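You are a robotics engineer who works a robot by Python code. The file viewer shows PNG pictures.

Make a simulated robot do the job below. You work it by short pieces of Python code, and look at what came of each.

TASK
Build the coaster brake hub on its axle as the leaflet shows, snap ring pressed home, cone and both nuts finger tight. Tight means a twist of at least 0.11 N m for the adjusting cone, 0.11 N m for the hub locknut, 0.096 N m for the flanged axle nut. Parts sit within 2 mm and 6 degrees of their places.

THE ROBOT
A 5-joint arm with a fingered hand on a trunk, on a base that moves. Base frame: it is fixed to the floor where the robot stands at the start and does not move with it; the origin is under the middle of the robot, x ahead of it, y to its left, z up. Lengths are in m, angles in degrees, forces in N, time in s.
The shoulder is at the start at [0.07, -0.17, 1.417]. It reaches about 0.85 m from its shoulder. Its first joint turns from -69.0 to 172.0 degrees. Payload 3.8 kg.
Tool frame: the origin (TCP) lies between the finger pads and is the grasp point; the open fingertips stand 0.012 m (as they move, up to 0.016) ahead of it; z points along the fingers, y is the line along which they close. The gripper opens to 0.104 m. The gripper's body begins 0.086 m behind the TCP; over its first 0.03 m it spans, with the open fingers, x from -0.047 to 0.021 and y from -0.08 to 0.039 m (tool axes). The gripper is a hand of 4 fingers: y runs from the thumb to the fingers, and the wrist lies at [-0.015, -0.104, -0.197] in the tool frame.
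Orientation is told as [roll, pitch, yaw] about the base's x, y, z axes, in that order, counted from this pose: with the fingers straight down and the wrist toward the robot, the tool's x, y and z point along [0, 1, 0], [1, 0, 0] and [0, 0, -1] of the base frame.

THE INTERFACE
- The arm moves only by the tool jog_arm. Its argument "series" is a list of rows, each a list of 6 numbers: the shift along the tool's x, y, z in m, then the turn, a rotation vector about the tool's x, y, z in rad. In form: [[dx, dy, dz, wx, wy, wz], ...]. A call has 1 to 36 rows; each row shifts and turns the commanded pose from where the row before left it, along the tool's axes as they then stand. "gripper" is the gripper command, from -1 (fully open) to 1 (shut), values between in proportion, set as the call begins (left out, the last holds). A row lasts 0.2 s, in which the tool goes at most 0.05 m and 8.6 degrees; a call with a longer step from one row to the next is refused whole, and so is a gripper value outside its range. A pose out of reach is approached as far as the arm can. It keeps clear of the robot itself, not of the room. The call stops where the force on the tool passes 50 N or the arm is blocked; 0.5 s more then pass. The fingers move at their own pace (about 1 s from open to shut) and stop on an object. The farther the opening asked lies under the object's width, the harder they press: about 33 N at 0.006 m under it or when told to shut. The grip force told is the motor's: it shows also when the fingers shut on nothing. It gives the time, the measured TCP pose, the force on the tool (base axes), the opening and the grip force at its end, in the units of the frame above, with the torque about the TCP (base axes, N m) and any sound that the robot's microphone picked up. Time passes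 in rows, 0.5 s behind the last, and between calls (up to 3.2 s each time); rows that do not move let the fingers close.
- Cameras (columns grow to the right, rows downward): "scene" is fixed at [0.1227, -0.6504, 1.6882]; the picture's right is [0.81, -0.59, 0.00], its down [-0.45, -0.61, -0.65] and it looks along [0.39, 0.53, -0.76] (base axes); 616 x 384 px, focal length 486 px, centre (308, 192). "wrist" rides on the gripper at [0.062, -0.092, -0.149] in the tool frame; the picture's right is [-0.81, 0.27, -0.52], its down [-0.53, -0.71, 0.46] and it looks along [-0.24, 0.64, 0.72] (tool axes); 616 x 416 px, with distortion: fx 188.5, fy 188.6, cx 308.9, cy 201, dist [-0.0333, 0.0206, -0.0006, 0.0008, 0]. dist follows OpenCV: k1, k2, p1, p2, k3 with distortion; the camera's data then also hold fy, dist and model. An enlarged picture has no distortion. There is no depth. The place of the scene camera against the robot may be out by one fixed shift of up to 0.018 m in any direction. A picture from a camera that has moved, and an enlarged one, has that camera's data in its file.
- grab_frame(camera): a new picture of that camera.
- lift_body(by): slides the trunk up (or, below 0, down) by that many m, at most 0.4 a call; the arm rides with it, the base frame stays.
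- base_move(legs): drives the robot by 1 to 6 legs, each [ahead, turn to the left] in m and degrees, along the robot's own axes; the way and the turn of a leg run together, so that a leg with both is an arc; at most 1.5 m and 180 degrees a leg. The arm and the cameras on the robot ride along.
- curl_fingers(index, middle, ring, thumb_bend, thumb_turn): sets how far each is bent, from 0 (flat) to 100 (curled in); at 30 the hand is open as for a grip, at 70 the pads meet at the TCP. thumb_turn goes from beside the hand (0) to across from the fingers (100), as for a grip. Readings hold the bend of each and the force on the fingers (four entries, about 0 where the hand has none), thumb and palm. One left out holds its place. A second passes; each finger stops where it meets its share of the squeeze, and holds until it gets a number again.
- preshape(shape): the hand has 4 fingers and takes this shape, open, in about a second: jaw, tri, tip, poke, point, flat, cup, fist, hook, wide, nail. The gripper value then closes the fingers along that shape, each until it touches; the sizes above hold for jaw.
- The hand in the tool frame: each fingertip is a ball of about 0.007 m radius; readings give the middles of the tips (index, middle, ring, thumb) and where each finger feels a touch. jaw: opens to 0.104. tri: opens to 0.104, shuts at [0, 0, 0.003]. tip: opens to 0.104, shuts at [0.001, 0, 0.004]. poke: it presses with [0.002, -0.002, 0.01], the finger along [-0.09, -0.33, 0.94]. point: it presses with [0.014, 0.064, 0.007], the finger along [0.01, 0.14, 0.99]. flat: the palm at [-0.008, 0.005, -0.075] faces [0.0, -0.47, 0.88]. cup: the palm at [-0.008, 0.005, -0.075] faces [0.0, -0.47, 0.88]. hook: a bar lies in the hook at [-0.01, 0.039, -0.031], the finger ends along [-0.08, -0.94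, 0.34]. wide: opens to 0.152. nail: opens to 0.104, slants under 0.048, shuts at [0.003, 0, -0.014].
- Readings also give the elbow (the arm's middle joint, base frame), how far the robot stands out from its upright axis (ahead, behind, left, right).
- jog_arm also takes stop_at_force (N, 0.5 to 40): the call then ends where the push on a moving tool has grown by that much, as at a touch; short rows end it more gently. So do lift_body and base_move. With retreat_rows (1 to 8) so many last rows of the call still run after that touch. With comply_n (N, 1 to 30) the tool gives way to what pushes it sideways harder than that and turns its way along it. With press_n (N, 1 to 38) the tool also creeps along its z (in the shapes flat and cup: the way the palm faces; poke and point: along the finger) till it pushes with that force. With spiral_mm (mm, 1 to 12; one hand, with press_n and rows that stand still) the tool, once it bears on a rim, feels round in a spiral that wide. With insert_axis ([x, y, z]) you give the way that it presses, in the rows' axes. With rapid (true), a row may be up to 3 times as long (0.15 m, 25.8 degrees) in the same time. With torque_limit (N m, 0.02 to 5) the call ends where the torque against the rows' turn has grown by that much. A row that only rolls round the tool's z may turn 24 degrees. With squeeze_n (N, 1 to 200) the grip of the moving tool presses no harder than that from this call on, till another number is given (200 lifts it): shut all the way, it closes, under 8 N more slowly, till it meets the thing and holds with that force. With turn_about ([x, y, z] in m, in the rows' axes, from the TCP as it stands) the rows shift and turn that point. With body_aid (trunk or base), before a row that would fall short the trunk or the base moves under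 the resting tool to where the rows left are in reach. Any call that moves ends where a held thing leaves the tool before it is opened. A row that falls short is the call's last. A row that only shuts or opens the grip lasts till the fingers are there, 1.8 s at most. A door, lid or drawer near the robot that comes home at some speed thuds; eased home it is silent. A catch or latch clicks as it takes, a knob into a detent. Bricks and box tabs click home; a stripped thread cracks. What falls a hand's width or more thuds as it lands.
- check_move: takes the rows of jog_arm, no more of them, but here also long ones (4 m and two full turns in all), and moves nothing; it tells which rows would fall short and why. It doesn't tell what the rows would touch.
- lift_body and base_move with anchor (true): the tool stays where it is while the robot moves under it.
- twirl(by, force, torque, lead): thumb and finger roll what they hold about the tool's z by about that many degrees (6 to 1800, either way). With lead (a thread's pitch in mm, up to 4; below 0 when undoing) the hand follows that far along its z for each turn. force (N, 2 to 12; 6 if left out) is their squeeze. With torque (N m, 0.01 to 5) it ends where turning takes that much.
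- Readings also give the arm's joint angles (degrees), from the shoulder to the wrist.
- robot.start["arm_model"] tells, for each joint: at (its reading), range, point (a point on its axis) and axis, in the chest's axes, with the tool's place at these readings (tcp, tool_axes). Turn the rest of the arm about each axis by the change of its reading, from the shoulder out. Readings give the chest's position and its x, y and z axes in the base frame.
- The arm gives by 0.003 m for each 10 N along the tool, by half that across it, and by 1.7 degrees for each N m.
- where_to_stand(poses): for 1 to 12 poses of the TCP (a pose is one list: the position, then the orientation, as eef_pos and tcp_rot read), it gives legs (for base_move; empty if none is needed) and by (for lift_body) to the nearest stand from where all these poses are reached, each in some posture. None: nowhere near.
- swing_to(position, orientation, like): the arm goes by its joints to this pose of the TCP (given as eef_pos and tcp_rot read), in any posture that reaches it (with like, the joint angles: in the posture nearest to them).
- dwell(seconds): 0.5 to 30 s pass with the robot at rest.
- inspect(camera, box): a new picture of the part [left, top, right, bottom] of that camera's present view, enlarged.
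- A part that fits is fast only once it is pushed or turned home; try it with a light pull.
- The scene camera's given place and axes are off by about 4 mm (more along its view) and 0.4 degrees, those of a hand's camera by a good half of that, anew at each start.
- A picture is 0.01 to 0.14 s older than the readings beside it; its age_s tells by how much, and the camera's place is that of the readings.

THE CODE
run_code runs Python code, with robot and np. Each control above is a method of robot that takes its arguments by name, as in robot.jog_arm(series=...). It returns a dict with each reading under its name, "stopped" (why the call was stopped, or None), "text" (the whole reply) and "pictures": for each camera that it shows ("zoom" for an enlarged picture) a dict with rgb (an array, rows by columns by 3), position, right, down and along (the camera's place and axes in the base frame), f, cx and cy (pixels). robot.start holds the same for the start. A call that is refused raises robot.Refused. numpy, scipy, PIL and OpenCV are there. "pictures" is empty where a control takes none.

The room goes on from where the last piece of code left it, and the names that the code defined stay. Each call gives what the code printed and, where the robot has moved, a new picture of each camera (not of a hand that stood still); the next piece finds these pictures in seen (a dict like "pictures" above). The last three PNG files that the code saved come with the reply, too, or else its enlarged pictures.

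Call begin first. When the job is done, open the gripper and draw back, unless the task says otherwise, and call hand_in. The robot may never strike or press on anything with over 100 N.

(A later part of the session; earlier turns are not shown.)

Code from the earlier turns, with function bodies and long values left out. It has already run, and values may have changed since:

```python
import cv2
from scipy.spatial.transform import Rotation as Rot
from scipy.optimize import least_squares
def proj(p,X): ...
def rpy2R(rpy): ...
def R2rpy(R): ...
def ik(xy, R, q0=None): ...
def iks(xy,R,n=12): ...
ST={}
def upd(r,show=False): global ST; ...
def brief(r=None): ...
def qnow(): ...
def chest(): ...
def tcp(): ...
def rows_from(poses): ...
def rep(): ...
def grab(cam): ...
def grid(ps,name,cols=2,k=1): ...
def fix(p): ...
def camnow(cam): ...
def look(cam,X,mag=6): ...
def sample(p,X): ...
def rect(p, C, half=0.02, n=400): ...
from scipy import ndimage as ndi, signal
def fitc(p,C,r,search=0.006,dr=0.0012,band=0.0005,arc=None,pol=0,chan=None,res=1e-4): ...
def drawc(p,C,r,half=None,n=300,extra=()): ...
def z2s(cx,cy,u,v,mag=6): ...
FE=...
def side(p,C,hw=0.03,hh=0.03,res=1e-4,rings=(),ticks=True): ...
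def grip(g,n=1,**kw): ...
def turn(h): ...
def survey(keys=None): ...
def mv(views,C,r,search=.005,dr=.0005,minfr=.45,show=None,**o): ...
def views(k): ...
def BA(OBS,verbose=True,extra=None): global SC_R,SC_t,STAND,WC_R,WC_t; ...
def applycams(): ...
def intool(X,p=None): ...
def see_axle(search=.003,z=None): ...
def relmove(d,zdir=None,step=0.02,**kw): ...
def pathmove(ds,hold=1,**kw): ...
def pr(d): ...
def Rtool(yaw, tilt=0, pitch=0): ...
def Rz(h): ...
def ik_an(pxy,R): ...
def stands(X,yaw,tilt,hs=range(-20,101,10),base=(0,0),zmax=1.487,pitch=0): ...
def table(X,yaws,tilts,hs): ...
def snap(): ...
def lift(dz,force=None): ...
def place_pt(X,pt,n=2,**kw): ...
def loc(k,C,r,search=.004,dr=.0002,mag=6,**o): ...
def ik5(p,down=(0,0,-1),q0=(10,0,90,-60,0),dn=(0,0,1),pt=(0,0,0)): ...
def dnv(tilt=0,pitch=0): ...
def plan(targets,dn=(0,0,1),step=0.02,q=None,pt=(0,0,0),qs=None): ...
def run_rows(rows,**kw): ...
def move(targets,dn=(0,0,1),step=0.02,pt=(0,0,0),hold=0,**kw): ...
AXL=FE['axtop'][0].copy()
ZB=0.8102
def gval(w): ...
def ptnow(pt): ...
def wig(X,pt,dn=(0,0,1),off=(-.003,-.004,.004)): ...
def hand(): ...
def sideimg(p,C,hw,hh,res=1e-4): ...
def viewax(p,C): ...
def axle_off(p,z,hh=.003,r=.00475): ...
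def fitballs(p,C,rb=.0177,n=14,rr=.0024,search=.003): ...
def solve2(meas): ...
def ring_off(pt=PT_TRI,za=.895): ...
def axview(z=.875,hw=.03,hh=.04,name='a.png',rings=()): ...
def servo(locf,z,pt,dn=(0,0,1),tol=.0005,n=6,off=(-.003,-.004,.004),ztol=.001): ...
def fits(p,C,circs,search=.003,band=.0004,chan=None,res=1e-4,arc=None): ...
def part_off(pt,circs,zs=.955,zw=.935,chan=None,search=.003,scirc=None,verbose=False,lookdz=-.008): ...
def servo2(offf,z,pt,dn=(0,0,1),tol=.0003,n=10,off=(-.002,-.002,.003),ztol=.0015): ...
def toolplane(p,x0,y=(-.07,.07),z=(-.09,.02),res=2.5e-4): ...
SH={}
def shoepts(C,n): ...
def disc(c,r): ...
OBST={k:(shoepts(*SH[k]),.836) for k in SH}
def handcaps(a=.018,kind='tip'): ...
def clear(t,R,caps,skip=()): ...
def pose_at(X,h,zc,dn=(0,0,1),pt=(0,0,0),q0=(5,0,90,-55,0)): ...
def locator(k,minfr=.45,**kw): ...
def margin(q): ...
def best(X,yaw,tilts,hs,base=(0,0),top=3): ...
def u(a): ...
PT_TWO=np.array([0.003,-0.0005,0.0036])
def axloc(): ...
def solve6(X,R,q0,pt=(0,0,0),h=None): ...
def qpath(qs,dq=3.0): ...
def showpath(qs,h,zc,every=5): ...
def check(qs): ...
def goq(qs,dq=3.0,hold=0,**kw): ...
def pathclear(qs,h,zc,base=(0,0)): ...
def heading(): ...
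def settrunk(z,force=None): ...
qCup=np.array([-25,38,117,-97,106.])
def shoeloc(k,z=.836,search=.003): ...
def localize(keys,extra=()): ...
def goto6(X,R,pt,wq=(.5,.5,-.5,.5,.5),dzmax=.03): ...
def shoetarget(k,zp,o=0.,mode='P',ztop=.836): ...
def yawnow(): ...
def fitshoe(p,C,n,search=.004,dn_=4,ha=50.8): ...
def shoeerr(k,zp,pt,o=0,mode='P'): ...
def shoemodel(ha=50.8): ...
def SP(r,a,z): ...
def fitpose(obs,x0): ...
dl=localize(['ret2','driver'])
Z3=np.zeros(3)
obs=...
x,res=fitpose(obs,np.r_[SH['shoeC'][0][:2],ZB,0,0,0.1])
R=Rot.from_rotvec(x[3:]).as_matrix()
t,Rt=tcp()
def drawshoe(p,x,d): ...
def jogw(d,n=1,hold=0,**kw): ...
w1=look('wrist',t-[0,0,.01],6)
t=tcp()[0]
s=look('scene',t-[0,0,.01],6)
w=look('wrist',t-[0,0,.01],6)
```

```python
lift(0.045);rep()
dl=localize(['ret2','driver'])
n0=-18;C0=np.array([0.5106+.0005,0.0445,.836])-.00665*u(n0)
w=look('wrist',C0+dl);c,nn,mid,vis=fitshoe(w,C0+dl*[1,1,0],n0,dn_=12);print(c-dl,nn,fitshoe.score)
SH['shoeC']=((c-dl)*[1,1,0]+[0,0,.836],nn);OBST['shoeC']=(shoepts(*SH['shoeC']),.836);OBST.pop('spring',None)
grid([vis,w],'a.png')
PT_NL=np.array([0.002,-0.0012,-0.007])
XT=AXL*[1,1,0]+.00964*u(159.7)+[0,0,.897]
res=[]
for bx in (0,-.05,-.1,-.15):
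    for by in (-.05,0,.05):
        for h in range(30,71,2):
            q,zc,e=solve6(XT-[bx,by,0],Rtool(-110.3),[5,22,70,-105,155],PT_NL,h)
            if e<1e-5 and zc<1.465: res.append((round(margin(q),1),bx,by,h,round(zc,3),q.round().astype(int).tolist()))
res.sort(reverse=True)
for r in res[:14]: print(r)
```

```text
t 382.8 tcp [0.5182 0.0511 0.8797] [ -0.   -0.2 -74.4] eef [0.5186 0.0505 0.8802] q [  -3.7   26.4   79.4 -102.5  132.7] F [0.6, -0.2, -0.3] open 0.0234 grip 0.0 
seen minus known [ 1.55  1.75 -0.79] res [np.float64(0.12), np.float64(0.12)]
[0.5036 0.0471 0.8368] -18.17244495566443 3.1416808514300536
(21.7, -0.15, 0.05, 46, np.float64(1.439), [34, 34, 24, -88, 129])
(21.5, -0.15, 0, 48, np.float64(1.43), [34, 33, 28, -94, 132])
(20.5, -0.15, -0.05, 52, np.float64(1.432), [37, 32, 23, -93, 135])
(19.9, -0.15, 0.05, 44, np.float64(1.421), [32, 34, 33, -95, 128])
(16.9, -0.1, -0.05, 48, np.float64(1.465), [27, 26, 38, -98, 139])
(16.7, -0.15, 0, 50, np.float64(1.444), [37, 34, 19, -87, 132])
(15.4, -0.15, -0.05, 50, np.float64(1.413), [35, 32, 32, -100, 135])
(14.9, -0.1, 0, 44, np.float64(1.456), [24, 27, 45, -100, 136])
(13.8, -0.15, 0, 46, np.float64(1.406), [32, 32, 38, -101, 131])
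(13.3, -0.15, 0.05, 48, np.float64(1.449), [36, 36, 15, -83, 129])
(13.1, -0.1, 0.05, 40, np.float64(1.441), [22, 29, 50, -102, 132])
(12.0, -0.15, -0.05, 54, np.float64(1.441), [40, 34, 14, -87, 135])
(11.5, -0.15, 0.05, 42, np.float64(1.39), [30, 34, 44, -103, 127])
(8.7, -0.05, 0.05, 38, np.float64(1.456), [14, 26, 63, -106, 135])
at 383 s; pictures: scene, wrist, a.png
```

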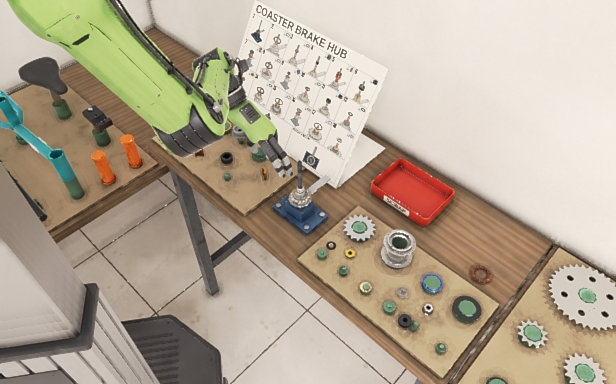

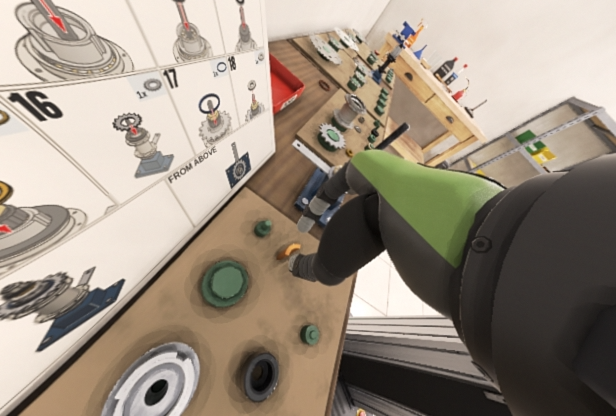

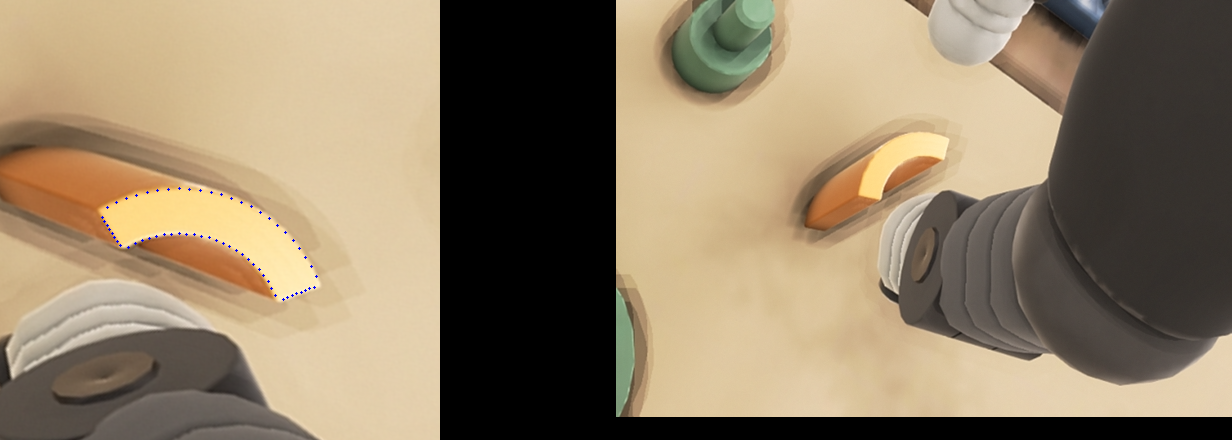

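```python
C,n=SH['shoeC'];XC=C+.00964*u(n);XC[2]=.833
for h in (36,40,45,50,55,63):
    q,zc,e=solve6(XC,Rtool(n+90),[-50,110,115,-10,95],PT_NL,h);print(h,q.round(),round(zc,3),round(e,5),margin(q).__round__(1),pathclear([q],h,zc))
for k,q0,hs in(('shoeA',[-43,125,113,8,91],(61,63,65)),('shoeB',[-49,129,112,29,58],(58,60,62))):
    C_,n_=SH[k]
    for h in hs:
        q,zc,e=solve6(C_+.00964*u(n_)-[0,0,.003],Rtool(n_+90),q0,PT_NL,h);print(k,h,q.round(),round(zc,3),round(e,5),pathclear([q],h,zc))
for n_,q0,hs in((279.7,[3,-3,100,-65,-5],(3,5,7)),(279.7,[-55,83,120,-50,111],(42,45,47)),(39.7,[-53,134,92,53,46],(27,29,31))):
    for h in hs:
        q,zc,e=solve6(AXL*[1,1,0]+.00964*u(n_)+[0,0,.897],Rtool(n_+90),q0,PT_NL,h);print(n_,h,q.round(),round(zc,3),round(e,5),pathclear([q],h,zc))
```

```text
36 [-42. 127. 122.  -6. 100.] 1.12 0.0 20.2 leaflet 0.032 axle 0.010 lowest z 0.789 max tilt 0
40 [-47. 118. 120.  -9.  93.] 1.165 0.0 18.8 leaflet 0.032 axle 0.010 lowest z 0.789 max tilt 0
45 [-51. 107. 118. -11.  86.] 1.208 0.0 15.0 leaflet 0.032 axle 0.010 lowest z 0.789 max tilt 0
50 [-53.  97. 114. -11.  79.] 1.246 0.0 12.6 leaflet 0.032 axle 0.010 lowest z 0.789 max tilt 0
55 [-55.  87. 110. -10.  74.] 1.281 0.0 11.3 leaflet 0.032 axle 0.010 lowest z 0.789 max tilt 0
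63 [-55.  73. 101.  -5.  65.] 1.334 0.0 11.0 leaflet 0.032 axle 0.010 lowest z 0.789 max tilt 0
shoeA 61 [-39. 129. 113.  11.  95.] 1.089 0.0 leaflet 0.088 axle 0.182 lowest z 0.789 max tilt 0
shoeA 63 [-43. 125. 113.   8.  91.] 1.12 0.0 leaflet 0.088 axle 0.185 lowest z 0.789 max tilt 0
shoeA 65 [-45. 121. 112.   7.  88.] 1.145 0.0 leaflet 0.088 axle 0.188 lowest z 0.789 max tilt 0
shoeB 58 [-44. 133. 114.  32.  61.] 1.107 0.0 leaflet 0.120 axle 0.160 lowest z 0.789 max tilt 0
shoeB 60 [-48. 130. 113.  29.  58.] 1.14 0.0 leaflet 0.120 axle 0.160 lowest z 0.789 max tilt 0
shoeB 62 [-52. 126. 111.  27.  55.] 1.166 0.0 leaflet 0.120 axle 0.160 lowest z 0.789 max tilt 0
279.7 3 [  28.   -4.  124. -115.   -6.] 1.136 0.0043 leaflet 0.056 axle -0.006 lowest z 0.792 max tilt 0
279.7 5 [  27.   -2.  125. -115.   -4.] 1.14 0.02518 leaflet 0.055 axle -0.007 lowest z 0.792 max tilt 1
279.7 7 [24.  1. 18. -5. -2.] 1.615 0.03863 leaflet 0.056 axle -0.006 lowest z 0.853 max tilt 2
279.7 42 [-58.  91. 122. -51. 118.] 1.327 0.0 leaflet 0.056 axle -0.005 lowest z 0.853 max tilt 0
279.7 45 [-54.  79. 119. -49. 107.] 1.351 0.0 leaflet 0.056 axle -0.005 lowest z 0.853 max tilt 0
279.7 47 [-50.  67. 114. -47.  97.] 1.379 0.0 leaflet 0.056 axle -0.005 lowest z 0.853 max tilt 0
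39.7 27 [-49. 137.  93.  56.  49.] 1.152 0.0 leaflet 0.108 axle -0.005 lowest z 0.853 max tilt 0
39.7 29 [-53. 134.  92.  53.  46.] 1.189 0.0 leaflet 0.108 axle -0.005 lowest z 0.853 max tilt 0
39.7 31 [-57. 131.  91.  51.  44.] 1.217 0.0 leaflet 0.108 axle -0.005 lowest z 0.853 max tilt 0
at 383 s; pictures: none, as the robot has not moved
```

```python
settrunk(1.485)
qC2,zc,e=solve6(XC,Rtool(SH['shoeC'][1]+90),[-55,73,101,-5,65],PT_NL);via=[-45,70,130,-55,98]
print(pathclear([qnow(),qCup],heading(),1.485),'|',pathclear([qCup,via,qC2],heading(),1.485));print(check([qCup,via,qC2]))
goq([qCup]);upd(robot.preshape(shape='nail'));grip(gval(0.032),n=2,squeeze_n=4);hand()
BODY=np.array([(-.01,.035,-.033,.01),(-.028,.03,-.035,.01),(.003,.04,-.03,.01),(.01,.04,-.075,.015),(-.035,.04,-.08,.015),(0,-.045,-.02,.012),(0,-.02,-.014,.008),(.002,.02,-.014,.008),(0,0,.012,.008),(.062,-.092,-.149,.035),(-.012,-.03,-.11,.035),(-.015,-.075,-.16,.042),(-.015,-.104,-.197,.05)])
goq([via,qC2],hold=1);rep()
settrunk(zc+.04);rep()
c,nn=shoeloc('shoeC',search=.004);print(c-SH['shoeC'][0],nn,fitshoe.score)
grid([shoeloc.vis,shoeloc.w],'a.png')
```

```text
leaflet 0.099 axle 0.035 lowest z 0.857 max tilt 2 | leaflet 0.100 axle 0.077 lowest z 0.941 max tilt 9
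every row is in reach
nail open 0.0325 bend [70.0, 93.0, 95.0, 50.0, 100.0] tips [[0.002, 0.0237, -0.013], [-0.009, -0.0027, -0.0476], [-0.0249, -0.0069, -0.0543], [0.002, -0.0246, -0.0151]] ff [0.0, 0.0, 0.0, 0.1, 0.0, 0.0] grip 0.1 touch None
t 396.8 tcp [0.5158 0.0452 0.9777] [ 0.1 -0.6 72.1] eef [0.5157 0.0442 0.979 ] q [-54.6  71.8 100.5  -4.6  64.5] F [-0.4, 0.9, -0.4] open 0.0325 grip 0.0 
t 398.7 tcp [0.5159 0.0445 0.8663] [-0.  -0.6 72. ] eef [0.5159 0.0449 0.865 ] q [-54.6  72.  100.7  -4.9  64.7] F [-0.9, 0.0, 0.3] open 0.0325 grip 0.1 
[ 0.0007 -0.0027  0.    ] -18.941210670994778 3.778226375044457
at 399 s; pictures: scene, wrist, a.png
```

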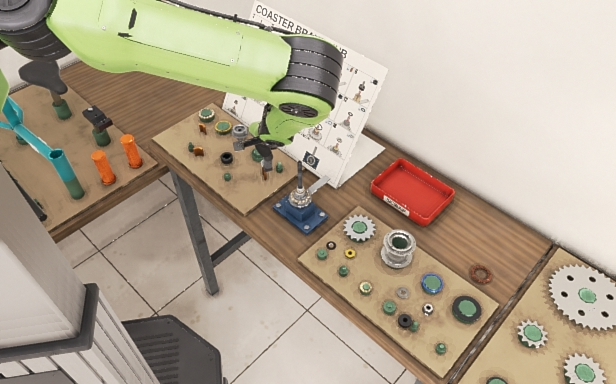

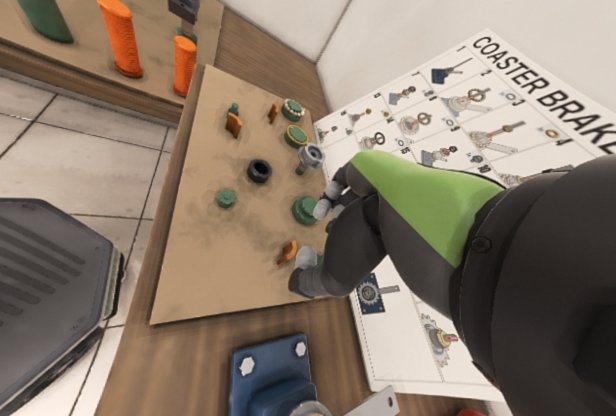

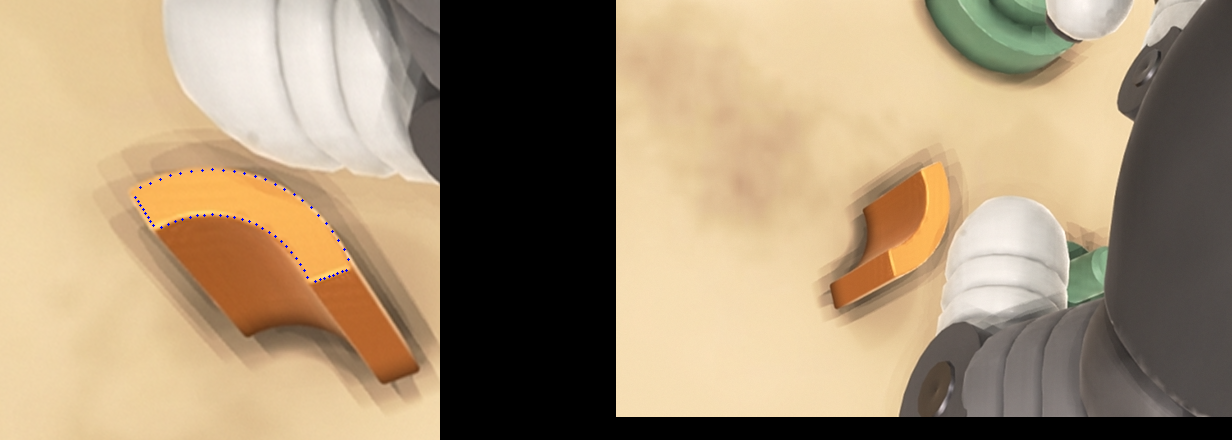

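```python
def shoe_scene(k,z=.836):
    C,n=SH[k];C=np.array([C[0],C[1],z]);s=look('scene',C+.0113*u(n));c,nn,mid,vis=fitshoe(s,C,n);shoe_scene.vis=vis;shoe_scene.s=s;return c,nn
cs,ns=shoe_scene('shoeC');print('scene',cs,ns,fitshoe.score)
SH['shoeC']=(cs,(ns+nn)/2)
def getdl(keys,k):
    c,nn=shoeloc(k,search=.004);C,n=SH[k]
    return localize(keys,[(C+.0113*u(n),c+.0113*u(nn),shoeloc.w['position'])])
dl=getdl(['ret2','driver','ret1'],'shoeC')
def shoeerr(k,h,pt,o=0):
    "h: height of the tool point over the shoe's top"
    zt=.836+dl[2];X,yw=shoetarget(k,zt+h,o,'M',zt);e=X-ptnow(pt);print('err world',(e*1e3).round(2),'tool',(tcp()[1].T@e*1e3).round(2),'yaw',round(yw-yawnow(),2),'score',round(fitshoe.score,2));return X,e,yw
X,e,yw=shoeerr('shoeC',.02,PT_NL)
print(goto6(X,Rtool(yw),PT_NL));rep()
dl=getdl(['ret2','driver','ret1'],'shoeC')
X,e,yw=shoeerr('shoeC',.009,PT_NL)
print(goto6(X,Rtool(yw),PT_NL));rep()
X,e,yw=shoeerr('shoeC',.009,PT_NL)
grid([shoeloc.vis,shoeloc.w,shoe_scene.vis,look('scene',tcp()[0],6)],'a.png')
```

```text
scene [0.4993 0.0499 0.836 ] -13.161330084971237 1.7845930200780005
seen minus known [-0.26 -4.37  1.59] res [np.float64(0.52), np.float64(0.64), np.float64(0.13), np.float64(0.33)]
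err world [ -0.89  -3.25 -15.67] tool [-0.15 -3.52 15.64] yaw -0.6 score 3.83
-0.01423319187534089
t 400.9 tcp [0.5147 0.041  0.8487] [ 0.3  0.3 71.4] eef [0.5144 0.0427 0.8491] q [-55.3  72.7 100.8  -5.2  66. ] F [0.2, -0.2, 0.1] open 0.0325 grip 0.1 
seen minus known [-0.6  -5.95  1.81] res [np.float64(3.0), np.float64(1.75), np.float64(1.14), np.float64(0.7)]
err world [-0.87  2.09 -8.9 ] tool [1.44 1.75 8.9 ] yaw 11.96 score 2.68
-0.018279656683742873
t 404.6 tcp [0.5131 0.0441 0.8397] [-0.   0.1 83.3] eef [0.5147 0.0434 0.8395] q [-57.5  77.7  98.7   3.6  60.9] F [-0.3, 0.4, 0.0] open 0.0325 grip 0.1 
err world [-0.17 -1.38  0.11] tool [ 0.01 -1.39 -0.11] yaw -10.05 score 2.74
at 405 s; pictures: scene, wrist, a.png
```

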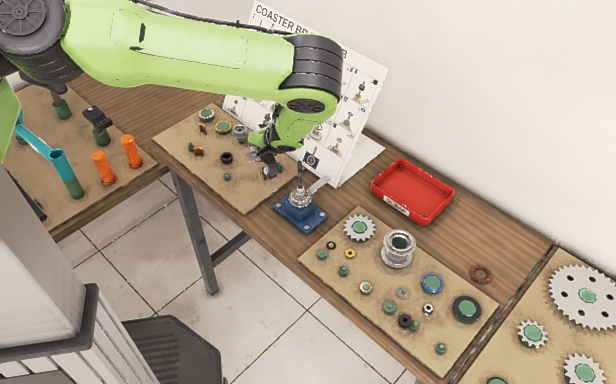

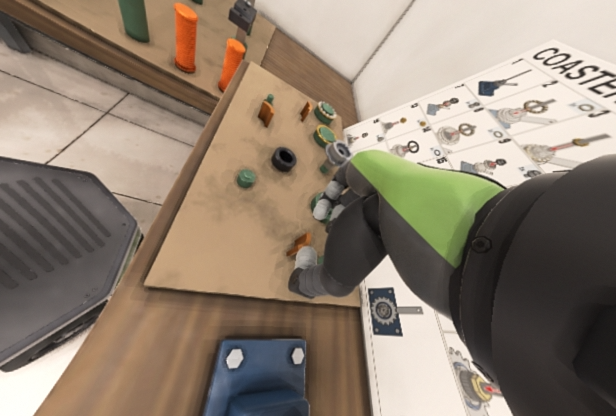

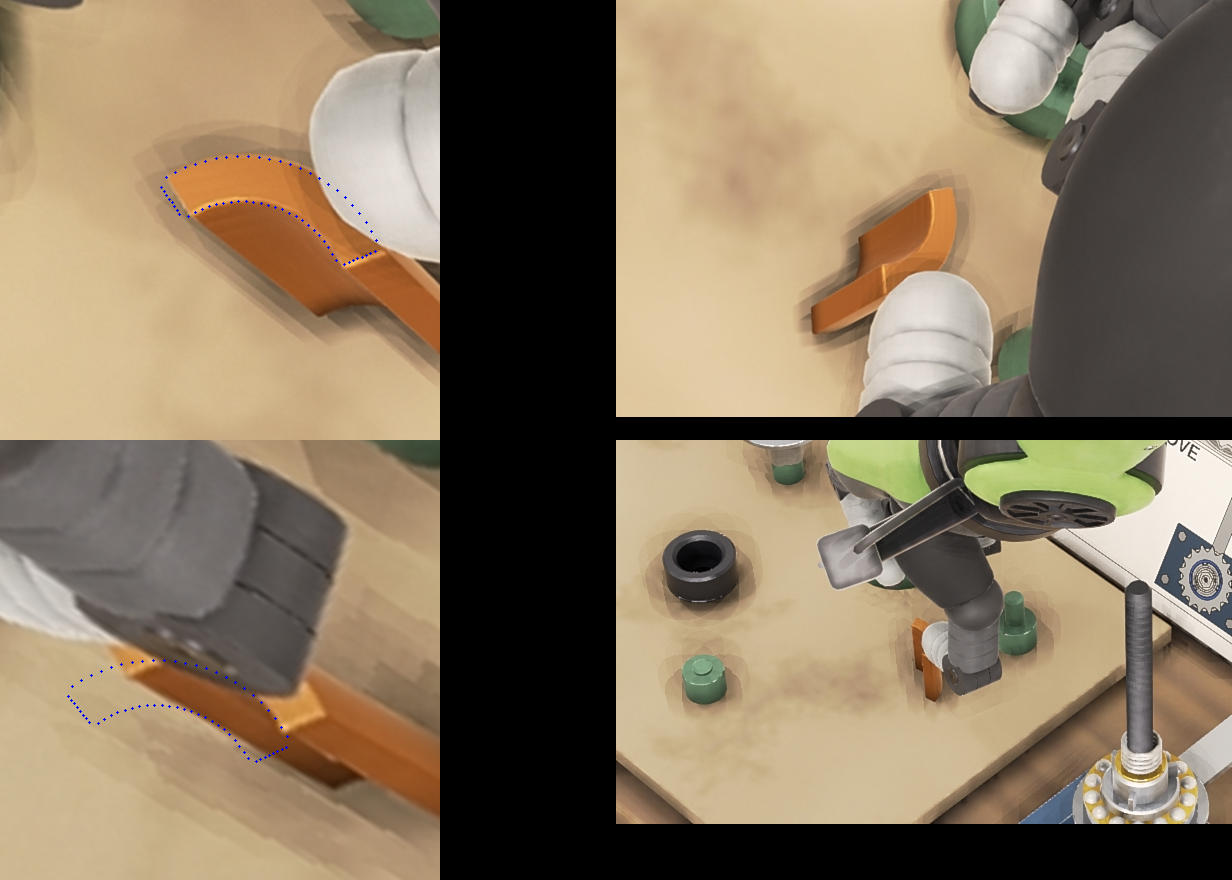

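```python
HA=np.radians(50.8);RO,RI,HS=.015,.0105,.026
def shoe_edges(cam):
    "points and tangents of the edges seen from cam (shoe frame, foot at z=0)"
    Pp=[];T=[];a=np.linspace(-HA*.95,HA*.95,22);zz=np.linspace(.0012,HS-.0012,16);rr=np.linspace(RI+.0007,RO-.0007,6)
    for z in(0,HS):
        for r in(RO,RI): Pp.append(np.c_[r*np.cos(a),r*np.sin(a),0*a+z]);T.append(np.c_[-np.sin(a),np.cos(a),0*a])
        for s in(1,-1): Pp.append(np.c_[rr*np.cos(HA),s*rr*np.sin(HA),0*rr+z]);T.append(np.tile([np.cos(HA),s*np.sin(HA),0],(6,1)))
    vs=[(r,s*HA) for r in(RO,RI) for s in(1,-1)];ac=np.arctan2(cam[1],cam[0]);da=np.arccos(min(1,RO/np.hypot(cam[0],cam[1])))
    for b in(ac+da,ac-da):
        b=(b+np.pi)%(2*np.pi)-np.pi
        if abs(b)<HA-.05: vs.append((RO,b))
    for r,b in vs: Pp.append(np.c_[0*zz+r*np.cos(b),0*zz+r*np.sin(b),zz]);T.append(np.tile([0,0,1.],(16,1)))
    Pp=np.vstack(Pp);T=np.vstack(T);d=cam-Pp;d/=np.linalg.norm(d,axis=1)[:,None]
    Q=Pp[:,None]+d[:,None]*np.arange(.0003,.04,.0003)[None,:,None];r=np.hypot(Q[...,0],Q[...,1]);m=6e-5
    ins=(r>RI+m)&(r<RO-m)&(np.abs(np.arctan2(Q[...,1],Q[...,0]))<HA-.005)&(Q[...,2]>m)&(Q[...,2]<HS-m)
    v=~ins.any(1);return Pp[v],T[v]
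def poseR(x): return Rot.from_rotvec([x[4],x[5],0]).as_matrix()@Rz(np.degrees(x[3]))
M_TOP=np.array([.00964,0,HS])
def fitshoe3(views,x0,free=(0,1,3),search=.003,dth=6,prior=None):
    """x = place of the middle of the top outer chord (3), azimuth (rad), lean (2). views: (picture, offset seen-minus-true)"""
    x=np.array(x0,float);free=list(free);F=[]
    for p,d in views:
        f=np.asarray(p['rgb']).astype(np.float32);g=ndi.gaussian_filter(f,(1.0,1.0,0));ch=(g[...,0]-g[...,2])/(g[...,0]+g[...,2]+20)
        F.append((g,np.clip((ch-.30)/.1,0,1),ndi.gaussian_filter(f,(2.5,2.5,0))))
    def geo(x,p,d):
        R=poseR(x);o=x[:3]-R@M_TOP+d;Pm,Tm=shoe_edges(R.T@(p['position']-o));return Pm,Tm
    def uvn(x,p,d,Pm,Tm):
        R=poseR(x);W=x[:3]+d+(Pm-M_TOP)@R.T;a=proj(p,W)-.5;t=proj(p,W+1e-4*Tm@R.T)-.5-a;t/=np.linalg.norm(t,axis=1)[:,None]+1e-12;return a,np.c_[-t[:,1],t[:,0]]
    def S(im,uv):
        uv=uv.astype(np.float32);sh=uv.shape[:-1];o=cv2.remap(im,uv[...,0].reshape(-1,sh[-1]),uv[...,1].reshape(-1,sh[-1]),cv2.INTER_LINEAR);return o.reshape(*sh,*im.shape[2:])
    G=[geo(x,p,d) for p,d in views]
    if search:
        best=(-1,);s=np.arange(-search,search+1e-9,.0005)
        for th in np.radians(np.arange(-dth,dth+.1,3)):
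            for a in s:
                for b in s:
                    y=x+[a,b,0,th,0,0];sc=0
                    for (p,d),(Pm,Tm),(g,om,gb) in zip(views,G,F):
                        uv,n=uvn(y,p,d,Pm,Tm);e=np.linalg.norm(S(gb,uv+1.5*n)-S(gb,uv-1.5*n),axis=-1)
                        sc+=(np.sqrt(e)*np.maximum(S(om,uv+4*n),S(om,uv-4*n))).sum()
                    if sc>best[0]: best=(sc,y)
        x=best[1]
    sc=np.array([1e-3]*3+[.05]*3)
    for bandmm in(.9,.6,.4,.3):
        M=[]
        for (p,d),(g,om,gb) in zip(views,F):
            Pm,Tm=geo(x,p,d);uv,n=uvn(x,p,d,Pm,Tm);mmpx=np.linalg.norm(x[:3]-p['position'])/p['f']*1e3;k=max(bandmm/mmpx,1.6);t=np.linspace(-k,k,41)
            Q=uv[None]+t[:,None,None]*n[None];e=np.linalg.norm(S(g,Q+.7*n)-S(g,Q-.7*n),axis=-1)*np.maximum(S(om,Q+3*n),S(om,Q-3*n))
            i=e.argmax(0);ok=(i>0)&(i<40)&(e.max(0)>4);M.append((Pm[ok],Tm[ok],(uv+t[i][:,None]*n)[ok],n[ok],mmpx,len(Pm)))
        def f(y):
            z=x.copy();z[free]=y*sc[free]
            r=[((uvn(z,p,d,m[0],m[1])[0]-m[2])*m[3]).sum(1)*m[4] for (p,d),m in zip(views,M)]
            if prior is not None: r.append(((z-x0)/sc*prior)[free])
            return np.concatenate(r)
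        r=least_squares(f,x[free]/sc[free],loss='cauchy',f_scale=.12);x[free]=r.x*sc[free]
    vis=[];fr=[]
    for (p,d),m in zip(views,M):
        e=np.abs(((uvn(x,p,d,m[0],m[1])[0]-m[2])*m[3]).sum(1)*m[4]);fr.append(round(float((e<.2).sum()/m[5]),2))
        Pm,Tm=geo(x,p,d);uv=uvn(x,p,d,Pm,Tm)[0];c=uv.mean(0);k=m[4]/.1;A=np.array([[k,0,220-k*c[0]],[0,k,220-k*c[1]]])
        im=cv2.warpAffine(np.asarray(p['rgb']).astype(np.uint8),A,(440,440),flags=cv2.INTER_CUBIC)
        for q in uv: cv2.circle(im,tuple(int(round(v)) for v in A@np.r_[q,1]),1,(0,0,255),-1)
        for q in m[2][e<.2]: cv2.circle(im,tuple(int(round(v)) for v in A@np.r_[q,1]),1,(0,255,0),-1)
        vis.append(im)
    fitshoe3.vis=vis;fitshoe3.fr=fr
    return x
def shoex(C,n): return np.r_[(C+.00964*u(n))[:2],.836,np.radians(n),0,0]
SH['shoeC']=(np.array([0.5036,0.0471,.836]),-18.5);SX={k:shoex(*SH[k]) for k in SH}
dl=localize(['driver','ret1'])
w=look('wrist',SX['shoeC'][:3]-[0,0,.01]);s=look('scene',SX['shoeC'][:3]-[0,0,.01])
xs=fitshoe3([(s,Z3)],SX['shoeC']);v=fitshoe3.vis;print('scene',xs,np.degrees(xs[3]),fitshoe3.fr)
xw=fitshoe3([(w,Z3)],SX['shoeC']+[0,-.003,.001,0,0,0]);v+=fitshoe3.vis;print('wrist',xw,np.degrees(xw[3]),fitshoe3.fr)
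xw=fitshoe3([(w,Z3)],xw,free=(0,1,2,3),search=0);v+=fitshoe3.vis;print('wrist',xw,np.degrees(xw[3]),fitshoe3.fr)
grid(v,'a.png',3)
```

```text
weak ret1 0.4777777777777778
seen minus known [-2.41 -5.51  1.95] res [np.float64(0.0)]
scene [ 0.5129  0.0441  0.836  -0.3239  0.      0.    ] -18.556682610190947 [0.53]
wrist [ 0.5113  0.0416  0.837  -0.3248  0.      0.    ] -18.60683400573411 [0.7]
wrist [ 0.5116  0.042   0.8363 -0.3249  0.      0.    ] -18.612676586422758 [0.75]
at 405 s; pictures: a.png
```

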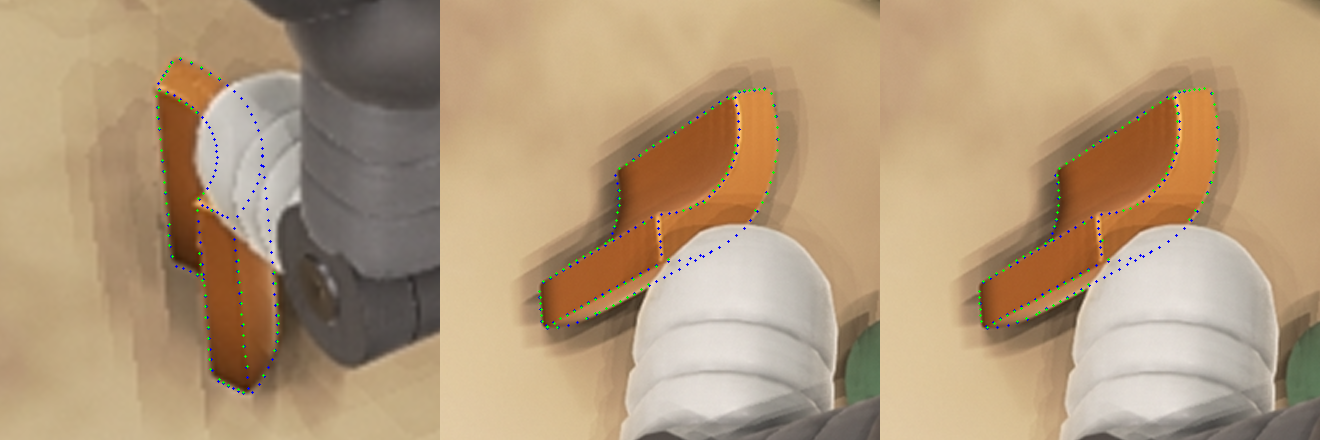

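```python
SX['shoeC']=xs.copy()
for nm,(a,b) in dict(boltNL=(-1,1),boltFL=(1,1),boltNR=(-1,-1)).items():
    C=AXL*[1,1,0]+Rz(9.7)@[a*.0251,b*.0452,.815];FE[nm]=[C,.0054,FE['boltR'][2]]
    s=look('scene',C);c,rr,e,fr=fitc(s,C,.0054,search=.002,dr=.0002,**FE[nm][2]);print(nm,(c-C)*1e3,fr)
def localize(keys,extra=(),minfr=.45):
    A=np.zeros((3,3));b=np.zeros(3);rr=[];obs=list(extra)
    for k in keys:
        C,r,o=FE[k]
        w=look('wrist',C)
        if w is None: continue
        c,r_,e,fr=fitc(w,C+localize.last*[1,1,0],r,search=.005,dr=.0002,**o)
        if fr>minfr: obs.append((C,c,w['position']))
        else: print('weak',k,round(fr,2))
    for C,c,o in obs:
        d=(c-o)/np.linalg.norm(c-o);M=np.eye(3)-np.outer(d,d);A+=M;b+=M@(c-C);rr.append((M,c-C))
    x=np.linalg.lstsq(A,b,rcond=1e-3)[0];print('seen minus known',(x*1e3).round(2),'res',[float(round(np.linalg.norm(M@(v-x))*1e3,2)) for M,v in rr]);localize.last=x;return x
localize.last=np.array([-.001,-.003,0])
def shoe_wrist(k,keys):
    "place of the shoe as the hand sees it, with the height fixed by landmarks"
    x0=SX[k].copy();x0[:2]+=localize.last[:2];w=look('wrist',x0[:3]-[0,0,.01]);xw=fitshoe3([(w,Z3)],x0,search=.002,dth=3)
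    dl=localize(keys,[(SX[k][:3],xw[:3],w['position'])]);o=w['position'];xw[:3]=o+(xw[:3]-o)*(SX[k][2]+dl[2]-o[2])/(xw[2]-o[2]);shoe_wrist.w=w
    if fitshoe3.fr[0]<.4: raise RuntimeError('weak shoe fit')
    return xw
PT_NL=np.array([0.002,-0.0012,-0.0073])
def shoeerr(k,h,keys,pt=None,o=0):
    pt=PT_NL if pt is None else pt
    xw=shoe_wrist(k,keys);X=xw[:3]+[0,0,h]+o*u(np.degrees(xw[3]));yw=np.degrees(xw[3])+90;e=X-ptnow(pt)
    print('err world',(e*1e3).round(2),'tool',(tcp()[1].T@e*1e3).round(2),'yaw',round(yw-yawnow(),2),'fit',fitshoe3.fr);return X,e,yw
KEYS=['driver','boltNL','boltFL']
X,e,yw=shoeerr('shoeC',.009,KEYS)
print(goto6(X,Rtool(yw),PT_NL));rep()
X,e,yw=shoeerr('shoeC',.009,KEYS)
grid([fitshoe3.vis[0],shoe_wrist.w],'a.png')
```

```text
boltNL [ 0.1287 -0.2398  0.    ] 0.5222222222222223
boltFL [-1.8115  0.9827  0.    ] 0.35555555555555557
boltNR [0.2933 0.0384 0.    ] 0.5888888888888889
seen minus known [-1.2  -2.16 -0.05] res [0.16, 0.16, 0.07, 0.14]
err world [ 0.82 -1.03 -2.05] tool [-0.93 -0.92  2.05] yaw -12.08 fit [0.71]
0.007923045169342613
t 407.1 tcp [0.5156 0.0424 0.8376] [-0.2 -0.3 71. ] eef [0.514  0.0422 0.837 ] q [-54.6  71.3 100.7  -5.7  64.7] F [-0.7, -0.1, 0.0] open 0.0325 grip 0.0 
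seen minus known [ 0.88 -1.2   0.61] res [0.13, 0.15, 0.16, 0.02]
err world [0.53 1.13 0.74] tool [-0.14  1.25 -0.73] yaw 0.64 fit [0.71]
at 407 s; pictures: scene, wrist, a.png
```

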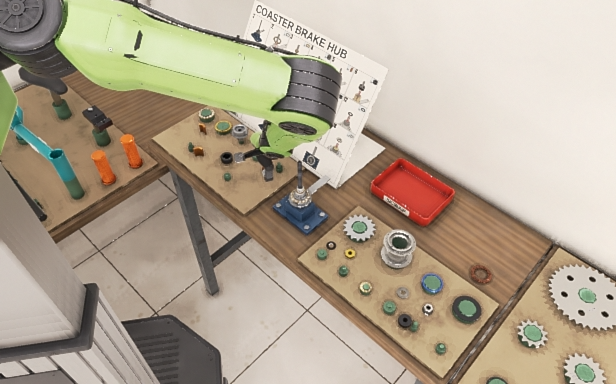

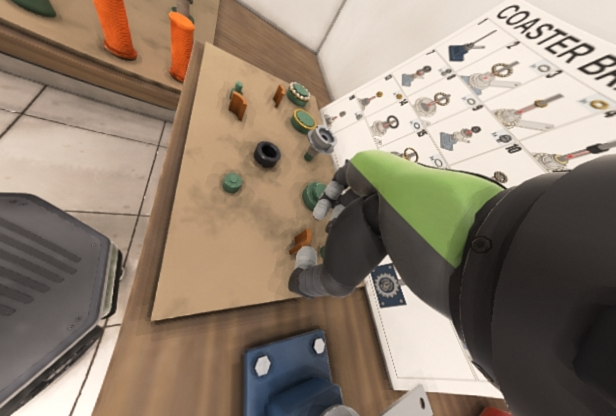

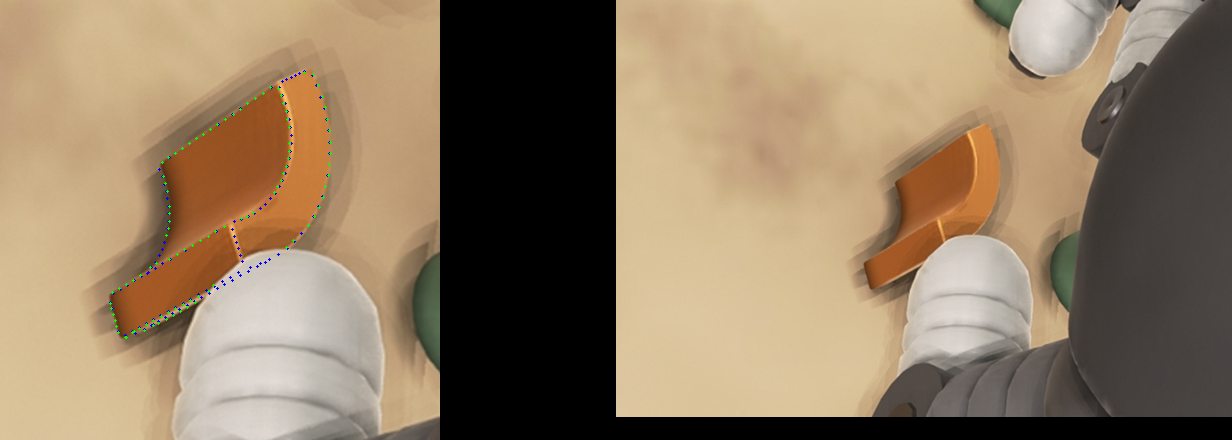

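```python
def trim(k,h,keys,tol=.0004,ztol=.0004,n=6,pt=None,o=0):
    pt=PT_NL if pt is None else pt
    for i in range(n+1):
        X,e,yw=shoeerr(k,h,keys,pt,o)
        if (np.hypot(*e[:2])<tol and abs(e[2])<ztol) or i==n: break
        if np.hypot(*e[:2])>=tol:
            g=1 if np.hypot(*e[:2])>.001 else .7
            wig(ptnow(pt)+e*[g,g,0],pt,off=tuple(tcp()[1]@[.0015,.001,-.003]))
        else: lift(e[2],2 if e[2]<-.002 else None)
    return e
trim('shoeC',.009,KEYS,tol=.0006,ztol=.003,n=2)
X,e,yw=shoeerr('shoeC',-.003,KEYS);lift(e[2],2)
trim('shoeC',-.003,KEYS);rep();hand()
grid([fitshoe3.vis[0],look('wrist',ptnow(PT_NL)),look('scene',ptnow(PT_NL))],'a.png')
```

```text
seen minus known [ 0.89 -1.21  0.62] res [0.12, 0.16, 0.15, 0.02]
err world [0.57 1.12 0.74] tool [-0.17  1.25 -0.74] yaw 0.68 fit [0.7]
seen minus known [ 0.45 -0.26  0.91] res [0.08, 0.11, 0.06, 0.13]
err world [0.57 0.85 0.41] tool [-0.22  1.   -0.42] yaw 2.86 fit [0.64]
seen minus known [ 0.42 -1.14  0.5 ] res [0.13, 0.24, 0.05, 0.19]
err world [-0.42 -0.43  0.22] tool [ 0.24 -0.56 -0.22] yaw 2.54 fit [0.68]
seen minus known [ 0.42 -1.14  0.5 ] res [0.14, 0.25, 0.04, 0.19]
err world [ -0.45  -0.43 -11.78] tool [ 0.25 -0.56 11.78] yaw 2.59 fit [0.66]
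seen minus known [-0.71 -0.58  0.68] res [0.08, 0.09, 0.09, 0.13]
err world [-0.58 -0.73  0.35] tool [ 0.28 -0.89 -0.35] yaw 2.55 fit [0.68]
seen minus known [-1.04 -0.97  0.32] res [0.15, 0.09, 0.13, 0.15]
err world [ 0.04 -1.15 -0.45] tool [-0.45 -1.06  0.45] yaw 2.09 fit [0.64]
seen minus known [-0.61 -1.32  0.31] res [0.09, 0.09, 0.08, 0.15]
err world [-0.67  0.9  -0.25] tool [0.93 0.63 0.25] yaw 0.59 fit [0.72]
seen minus known [-0.4  -1.28  0.19] res [0.16, 0.13, 0.07, 0.12]
err world [ 0.47  0.06 -0.03] tool [-0.42  0.22  0.03] yaw 1.47 fit [0.6]
seen minus known [-0.89 -1.8  -0.01] res [0.2, 0.12, 0.07, 0.12]
err world [-0.13 -0.81 -0.56] tool [-0.16 -0.8   0.56] yaw 1.53 fit [0.62]
seen minus known [-0.77 -1.48  0.27] res [0.15, 0.14, 0.06, 0.13]
err world [-0.13 -0.02 -0.43] tool [ 0.12 -0.06  0.43] yaw 0.85 fit [0.65]
seen minus known [-0.36 -1.24  0.46] res [0.13, 0.05, 0.17, 0.1]
err world [-0.27 -0.08 -0.16] tool [ 0.23 -0.17  0.16] yaw 0.92 fit [0.62]
t 414.5 tcp [0.5151 0.0435 0.8263] [ 0.  -0.  70.5] eef [0.5153 0.0429 0.8258] q [-54.7  71.8 101.   -6.2  65.7] F [0.5, -0.2, 0.4] open 0.0325 grip 0.0 
nail open 0.0325 bend [70.0, 93.0, 95.0, 50.0, 100.0] tips [[0.002, 0.0237, -0.013], [-0.009, -0.0027, -0.0476], [-0.0249, -0.0069, -0.0543], [0.002, -0.0246, -0.0151]] ff [0.0, 0.0, 0.1, 0.1, 0.0, 0.0] grip 0.0 touch None
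at 415 s; pictures: scene, wrist, a.png
```

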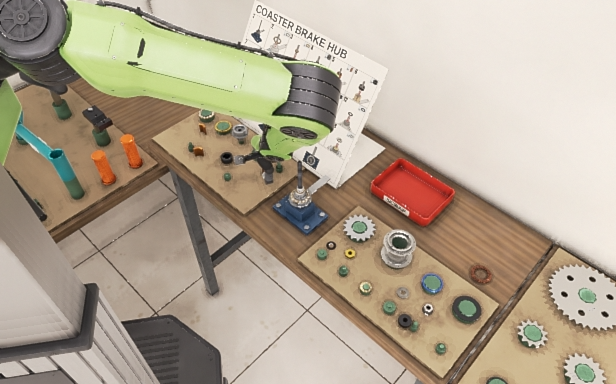

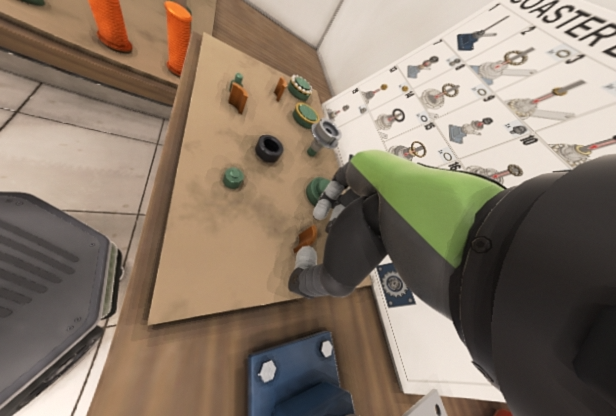

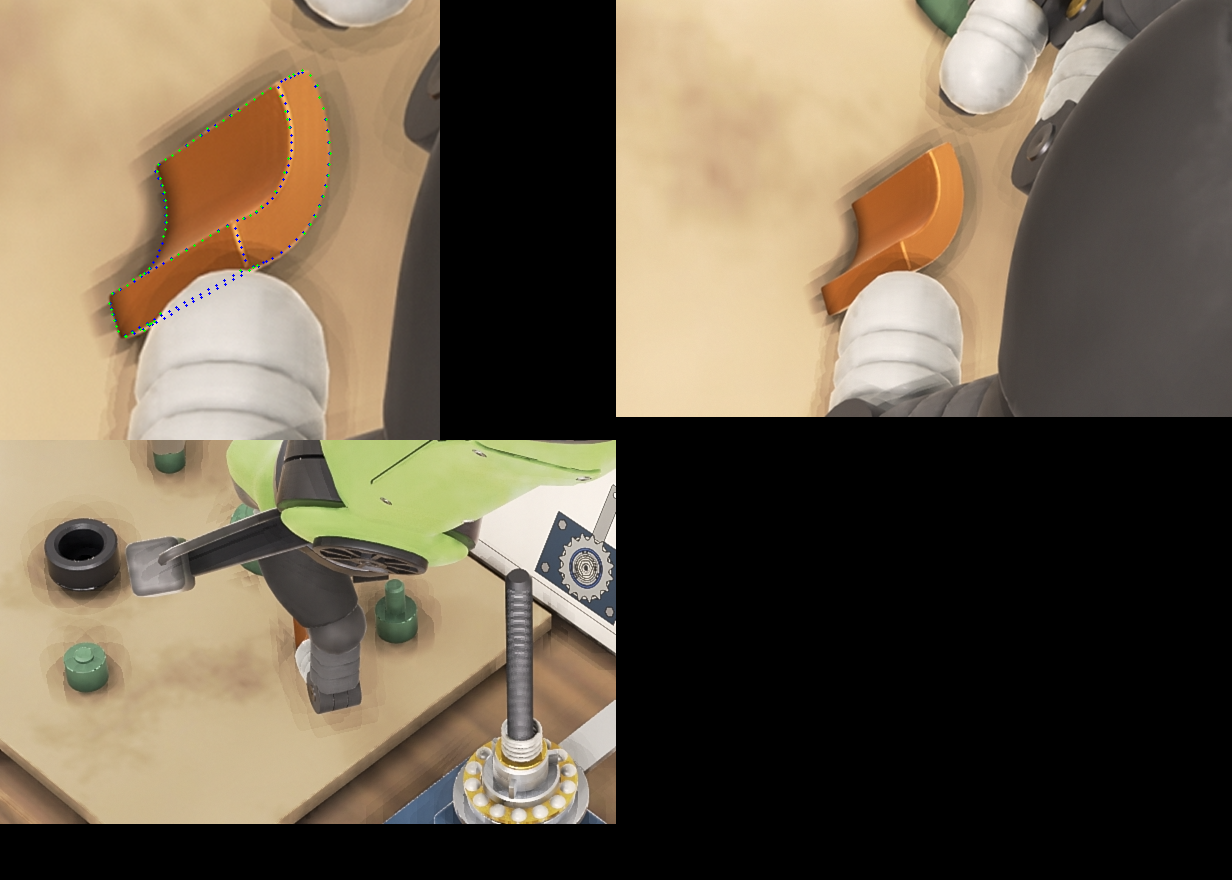

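```python
def inhand(x0=None,scene=False,free=(0,1,2,3,4,5)):
    t,R=tcp()
    if x0 is None:
        c=ptnow(PT_NL)+[0,0,.003];x0=np.r_[c,np.radians(yawnow()-90),0,0]
    w=look('wrist',x0[:3]-[0,0,.01]);x=fitshoe3([(w,Z3)],x0,search=.002,dth=6)
    x=fitshoe3([(w,Z3)],x,free=free,search=0,prior=np.array([0,0,.25,0,0,0]));Rs=poseR(x);inhand.w=w
    print('shoe in tool',(R.T@(x[:3]-t)*1e3).round(2),'turn',round(np.degrees(x[3])+90-yawnow(),1),'up in tool (deg)',np.degrees((R.T@Rs[:,2])[:2]).round(1),'fit',fitshoe3.fr)
    return x
inhand()
grip(gval(0.025),n=2);hand();inhand();w0=inhand.w
grip(1,n=3,squeeze_n=4);hand();inhand();w1=inhand.w
upd(robot.dwell(seconds=2));hand();inhand()
grid([w0,w1,inhand.w,fitshoe3.vis[0]],'a.png')
```

```text
shoe in tool [  2.62  -1.97 -10.74] turn 0.9 up in tool (deg) [ 0.6 -0.8] fit [0.73]
nail open 0.0244 bend [71.0, 93.0, 95.0, 50.0, 100.0] tips [[0.0022, 0.0205, -0.0138], [-0.0092, -0.0042, -0.047], [-0.0249, -0.0069, -0.0543], [0.001, -0.0206, -0.0139]] ff [0.0, 0.0, 0.0, 0.0, 0.0, 0.0] grip 0.1 touch None
shoe in tool [  1.99  -2.15 -10.77] turn 1.1 up in tool (deg) [ 0.6 -0.6] fit [0.63]
nail open 0.0178 bend [72.0, 97.0, 99.0, 50.0, 100.0] tips [[0.0028, 0.0156, -0.0123], [-0.0086, -0.0041, -0.0527], [-0.0248, -0.0072, -0.0611], [0.0023, -0.0182, -0.0149]] ff [4.3, 0.0, 0.1, 0.1, 4.2, 0.0] grip 3.3 touch [[0.0023, 0.0119, -0.0082], None, None, [0.0019, -0.0121, -0.0081]]
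shoe in tool [  3.01  -2.18 -10.61] turn 0.3 up in tool (deg) [-1.2 -0.6] fit [0.57]
nail open 0.0176 bend [72.0, 98.0, 99.0, 50.0, 100.0] tips [[0.0028, 0.0156, -0.0123], [-0.0086, -0.0034, -0.0541], [-0.0251, -0.0067, -0.0618], [0.0023, -0.0182, -0.0149]] ff [4.4, 0.0, 0.0, 0.0, 4.2, 0.0] grip 4.0 touch [[0.0022, 0.0114, -0.0085], None, None, [0.0022, -0.0118, -0.0079]]
shoe in tool [  3.07  -2.29 -10.73] turn 0.3 up in tool (deg) [-1.1 -0.7] fit [0.58]
at 419 s; pictures: scene, wrist, a.png
```

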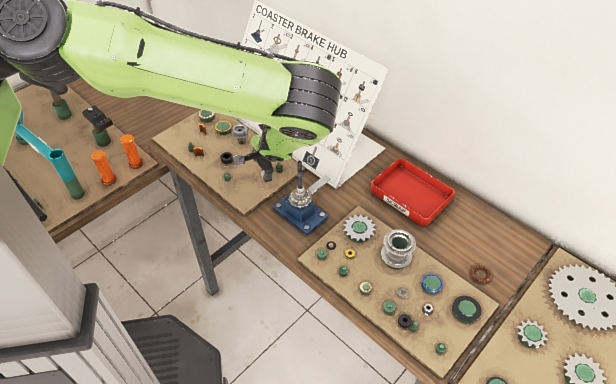

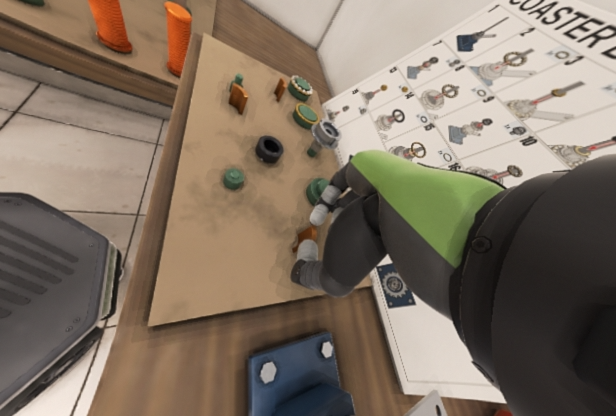

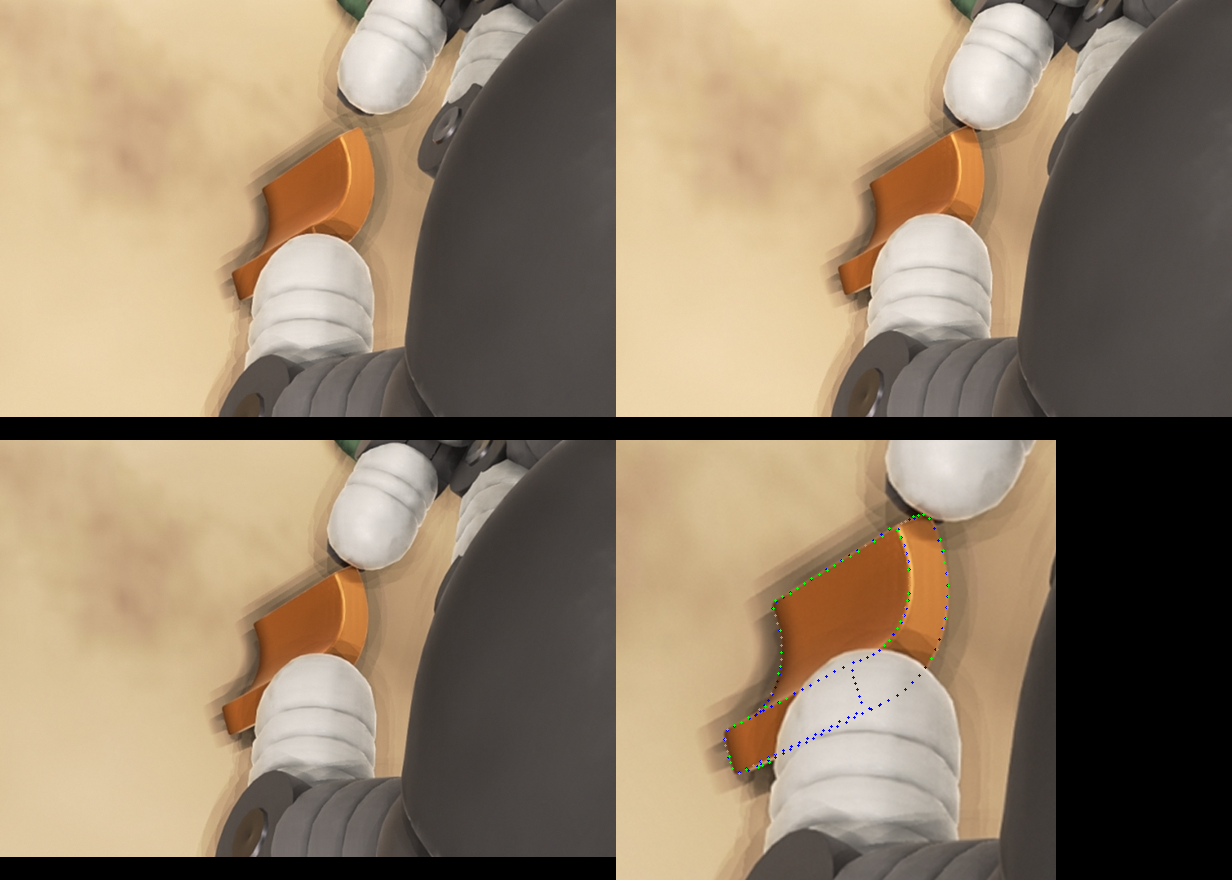

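```python
lift(0.008);hand();inhand()
upd(robot.dwell(seconds=6));hand();inhand()
grid([inhand.w,fitshoe3.vis[0]],'a.png')
```

```text
nail open 0.0176 bend [72.0, 98.0, 99.0, 50.0, 100.0] tips [[0.0028, 0.0156, -0.0123], [-0.0086, -0.0034, -0.0541], [-0.0251, -0.0067, -0.0618], [0.0023, -0.0182, -0.0149]] ff [3.5, 0.0, 0.0, 0.0, 3.5, 0.0] grip 4.0 touch [[0.0021, 0.0122, -0.0072], None, None, [0.0023, -0.0124, -0.0085]]
shoe in tool [  2.84  -2.27 -10.18] turn 0.6 up in tool (deg) [-2.7 -1.1] fit [0.6]
nail open 0.0176 bend [72.0, 98.0, 99.0, 50.0, 100.0] tips [[0.0028, 0.0156, -0.0123], [-0.0086, -0.0034, -0.0541], [-0.0251, -0.0067, -0.0618], [0.0023, -0.0182, -0.0149]] ff [3.4, 0.0, 0.0, 0.0, 3.5, 0.1] grip 3.6 touch [[0.0019, 0.0124, -0.0075], None, None, [0.002, -0.0125, -0.0083]]
shoe in tool [  2.87  -2.31 -10.24] turn 0.5 up in tool (deg) [-2.6 -1.1] fit [0.6]
at 426 s; pictures: scene, wrist, a.png
```

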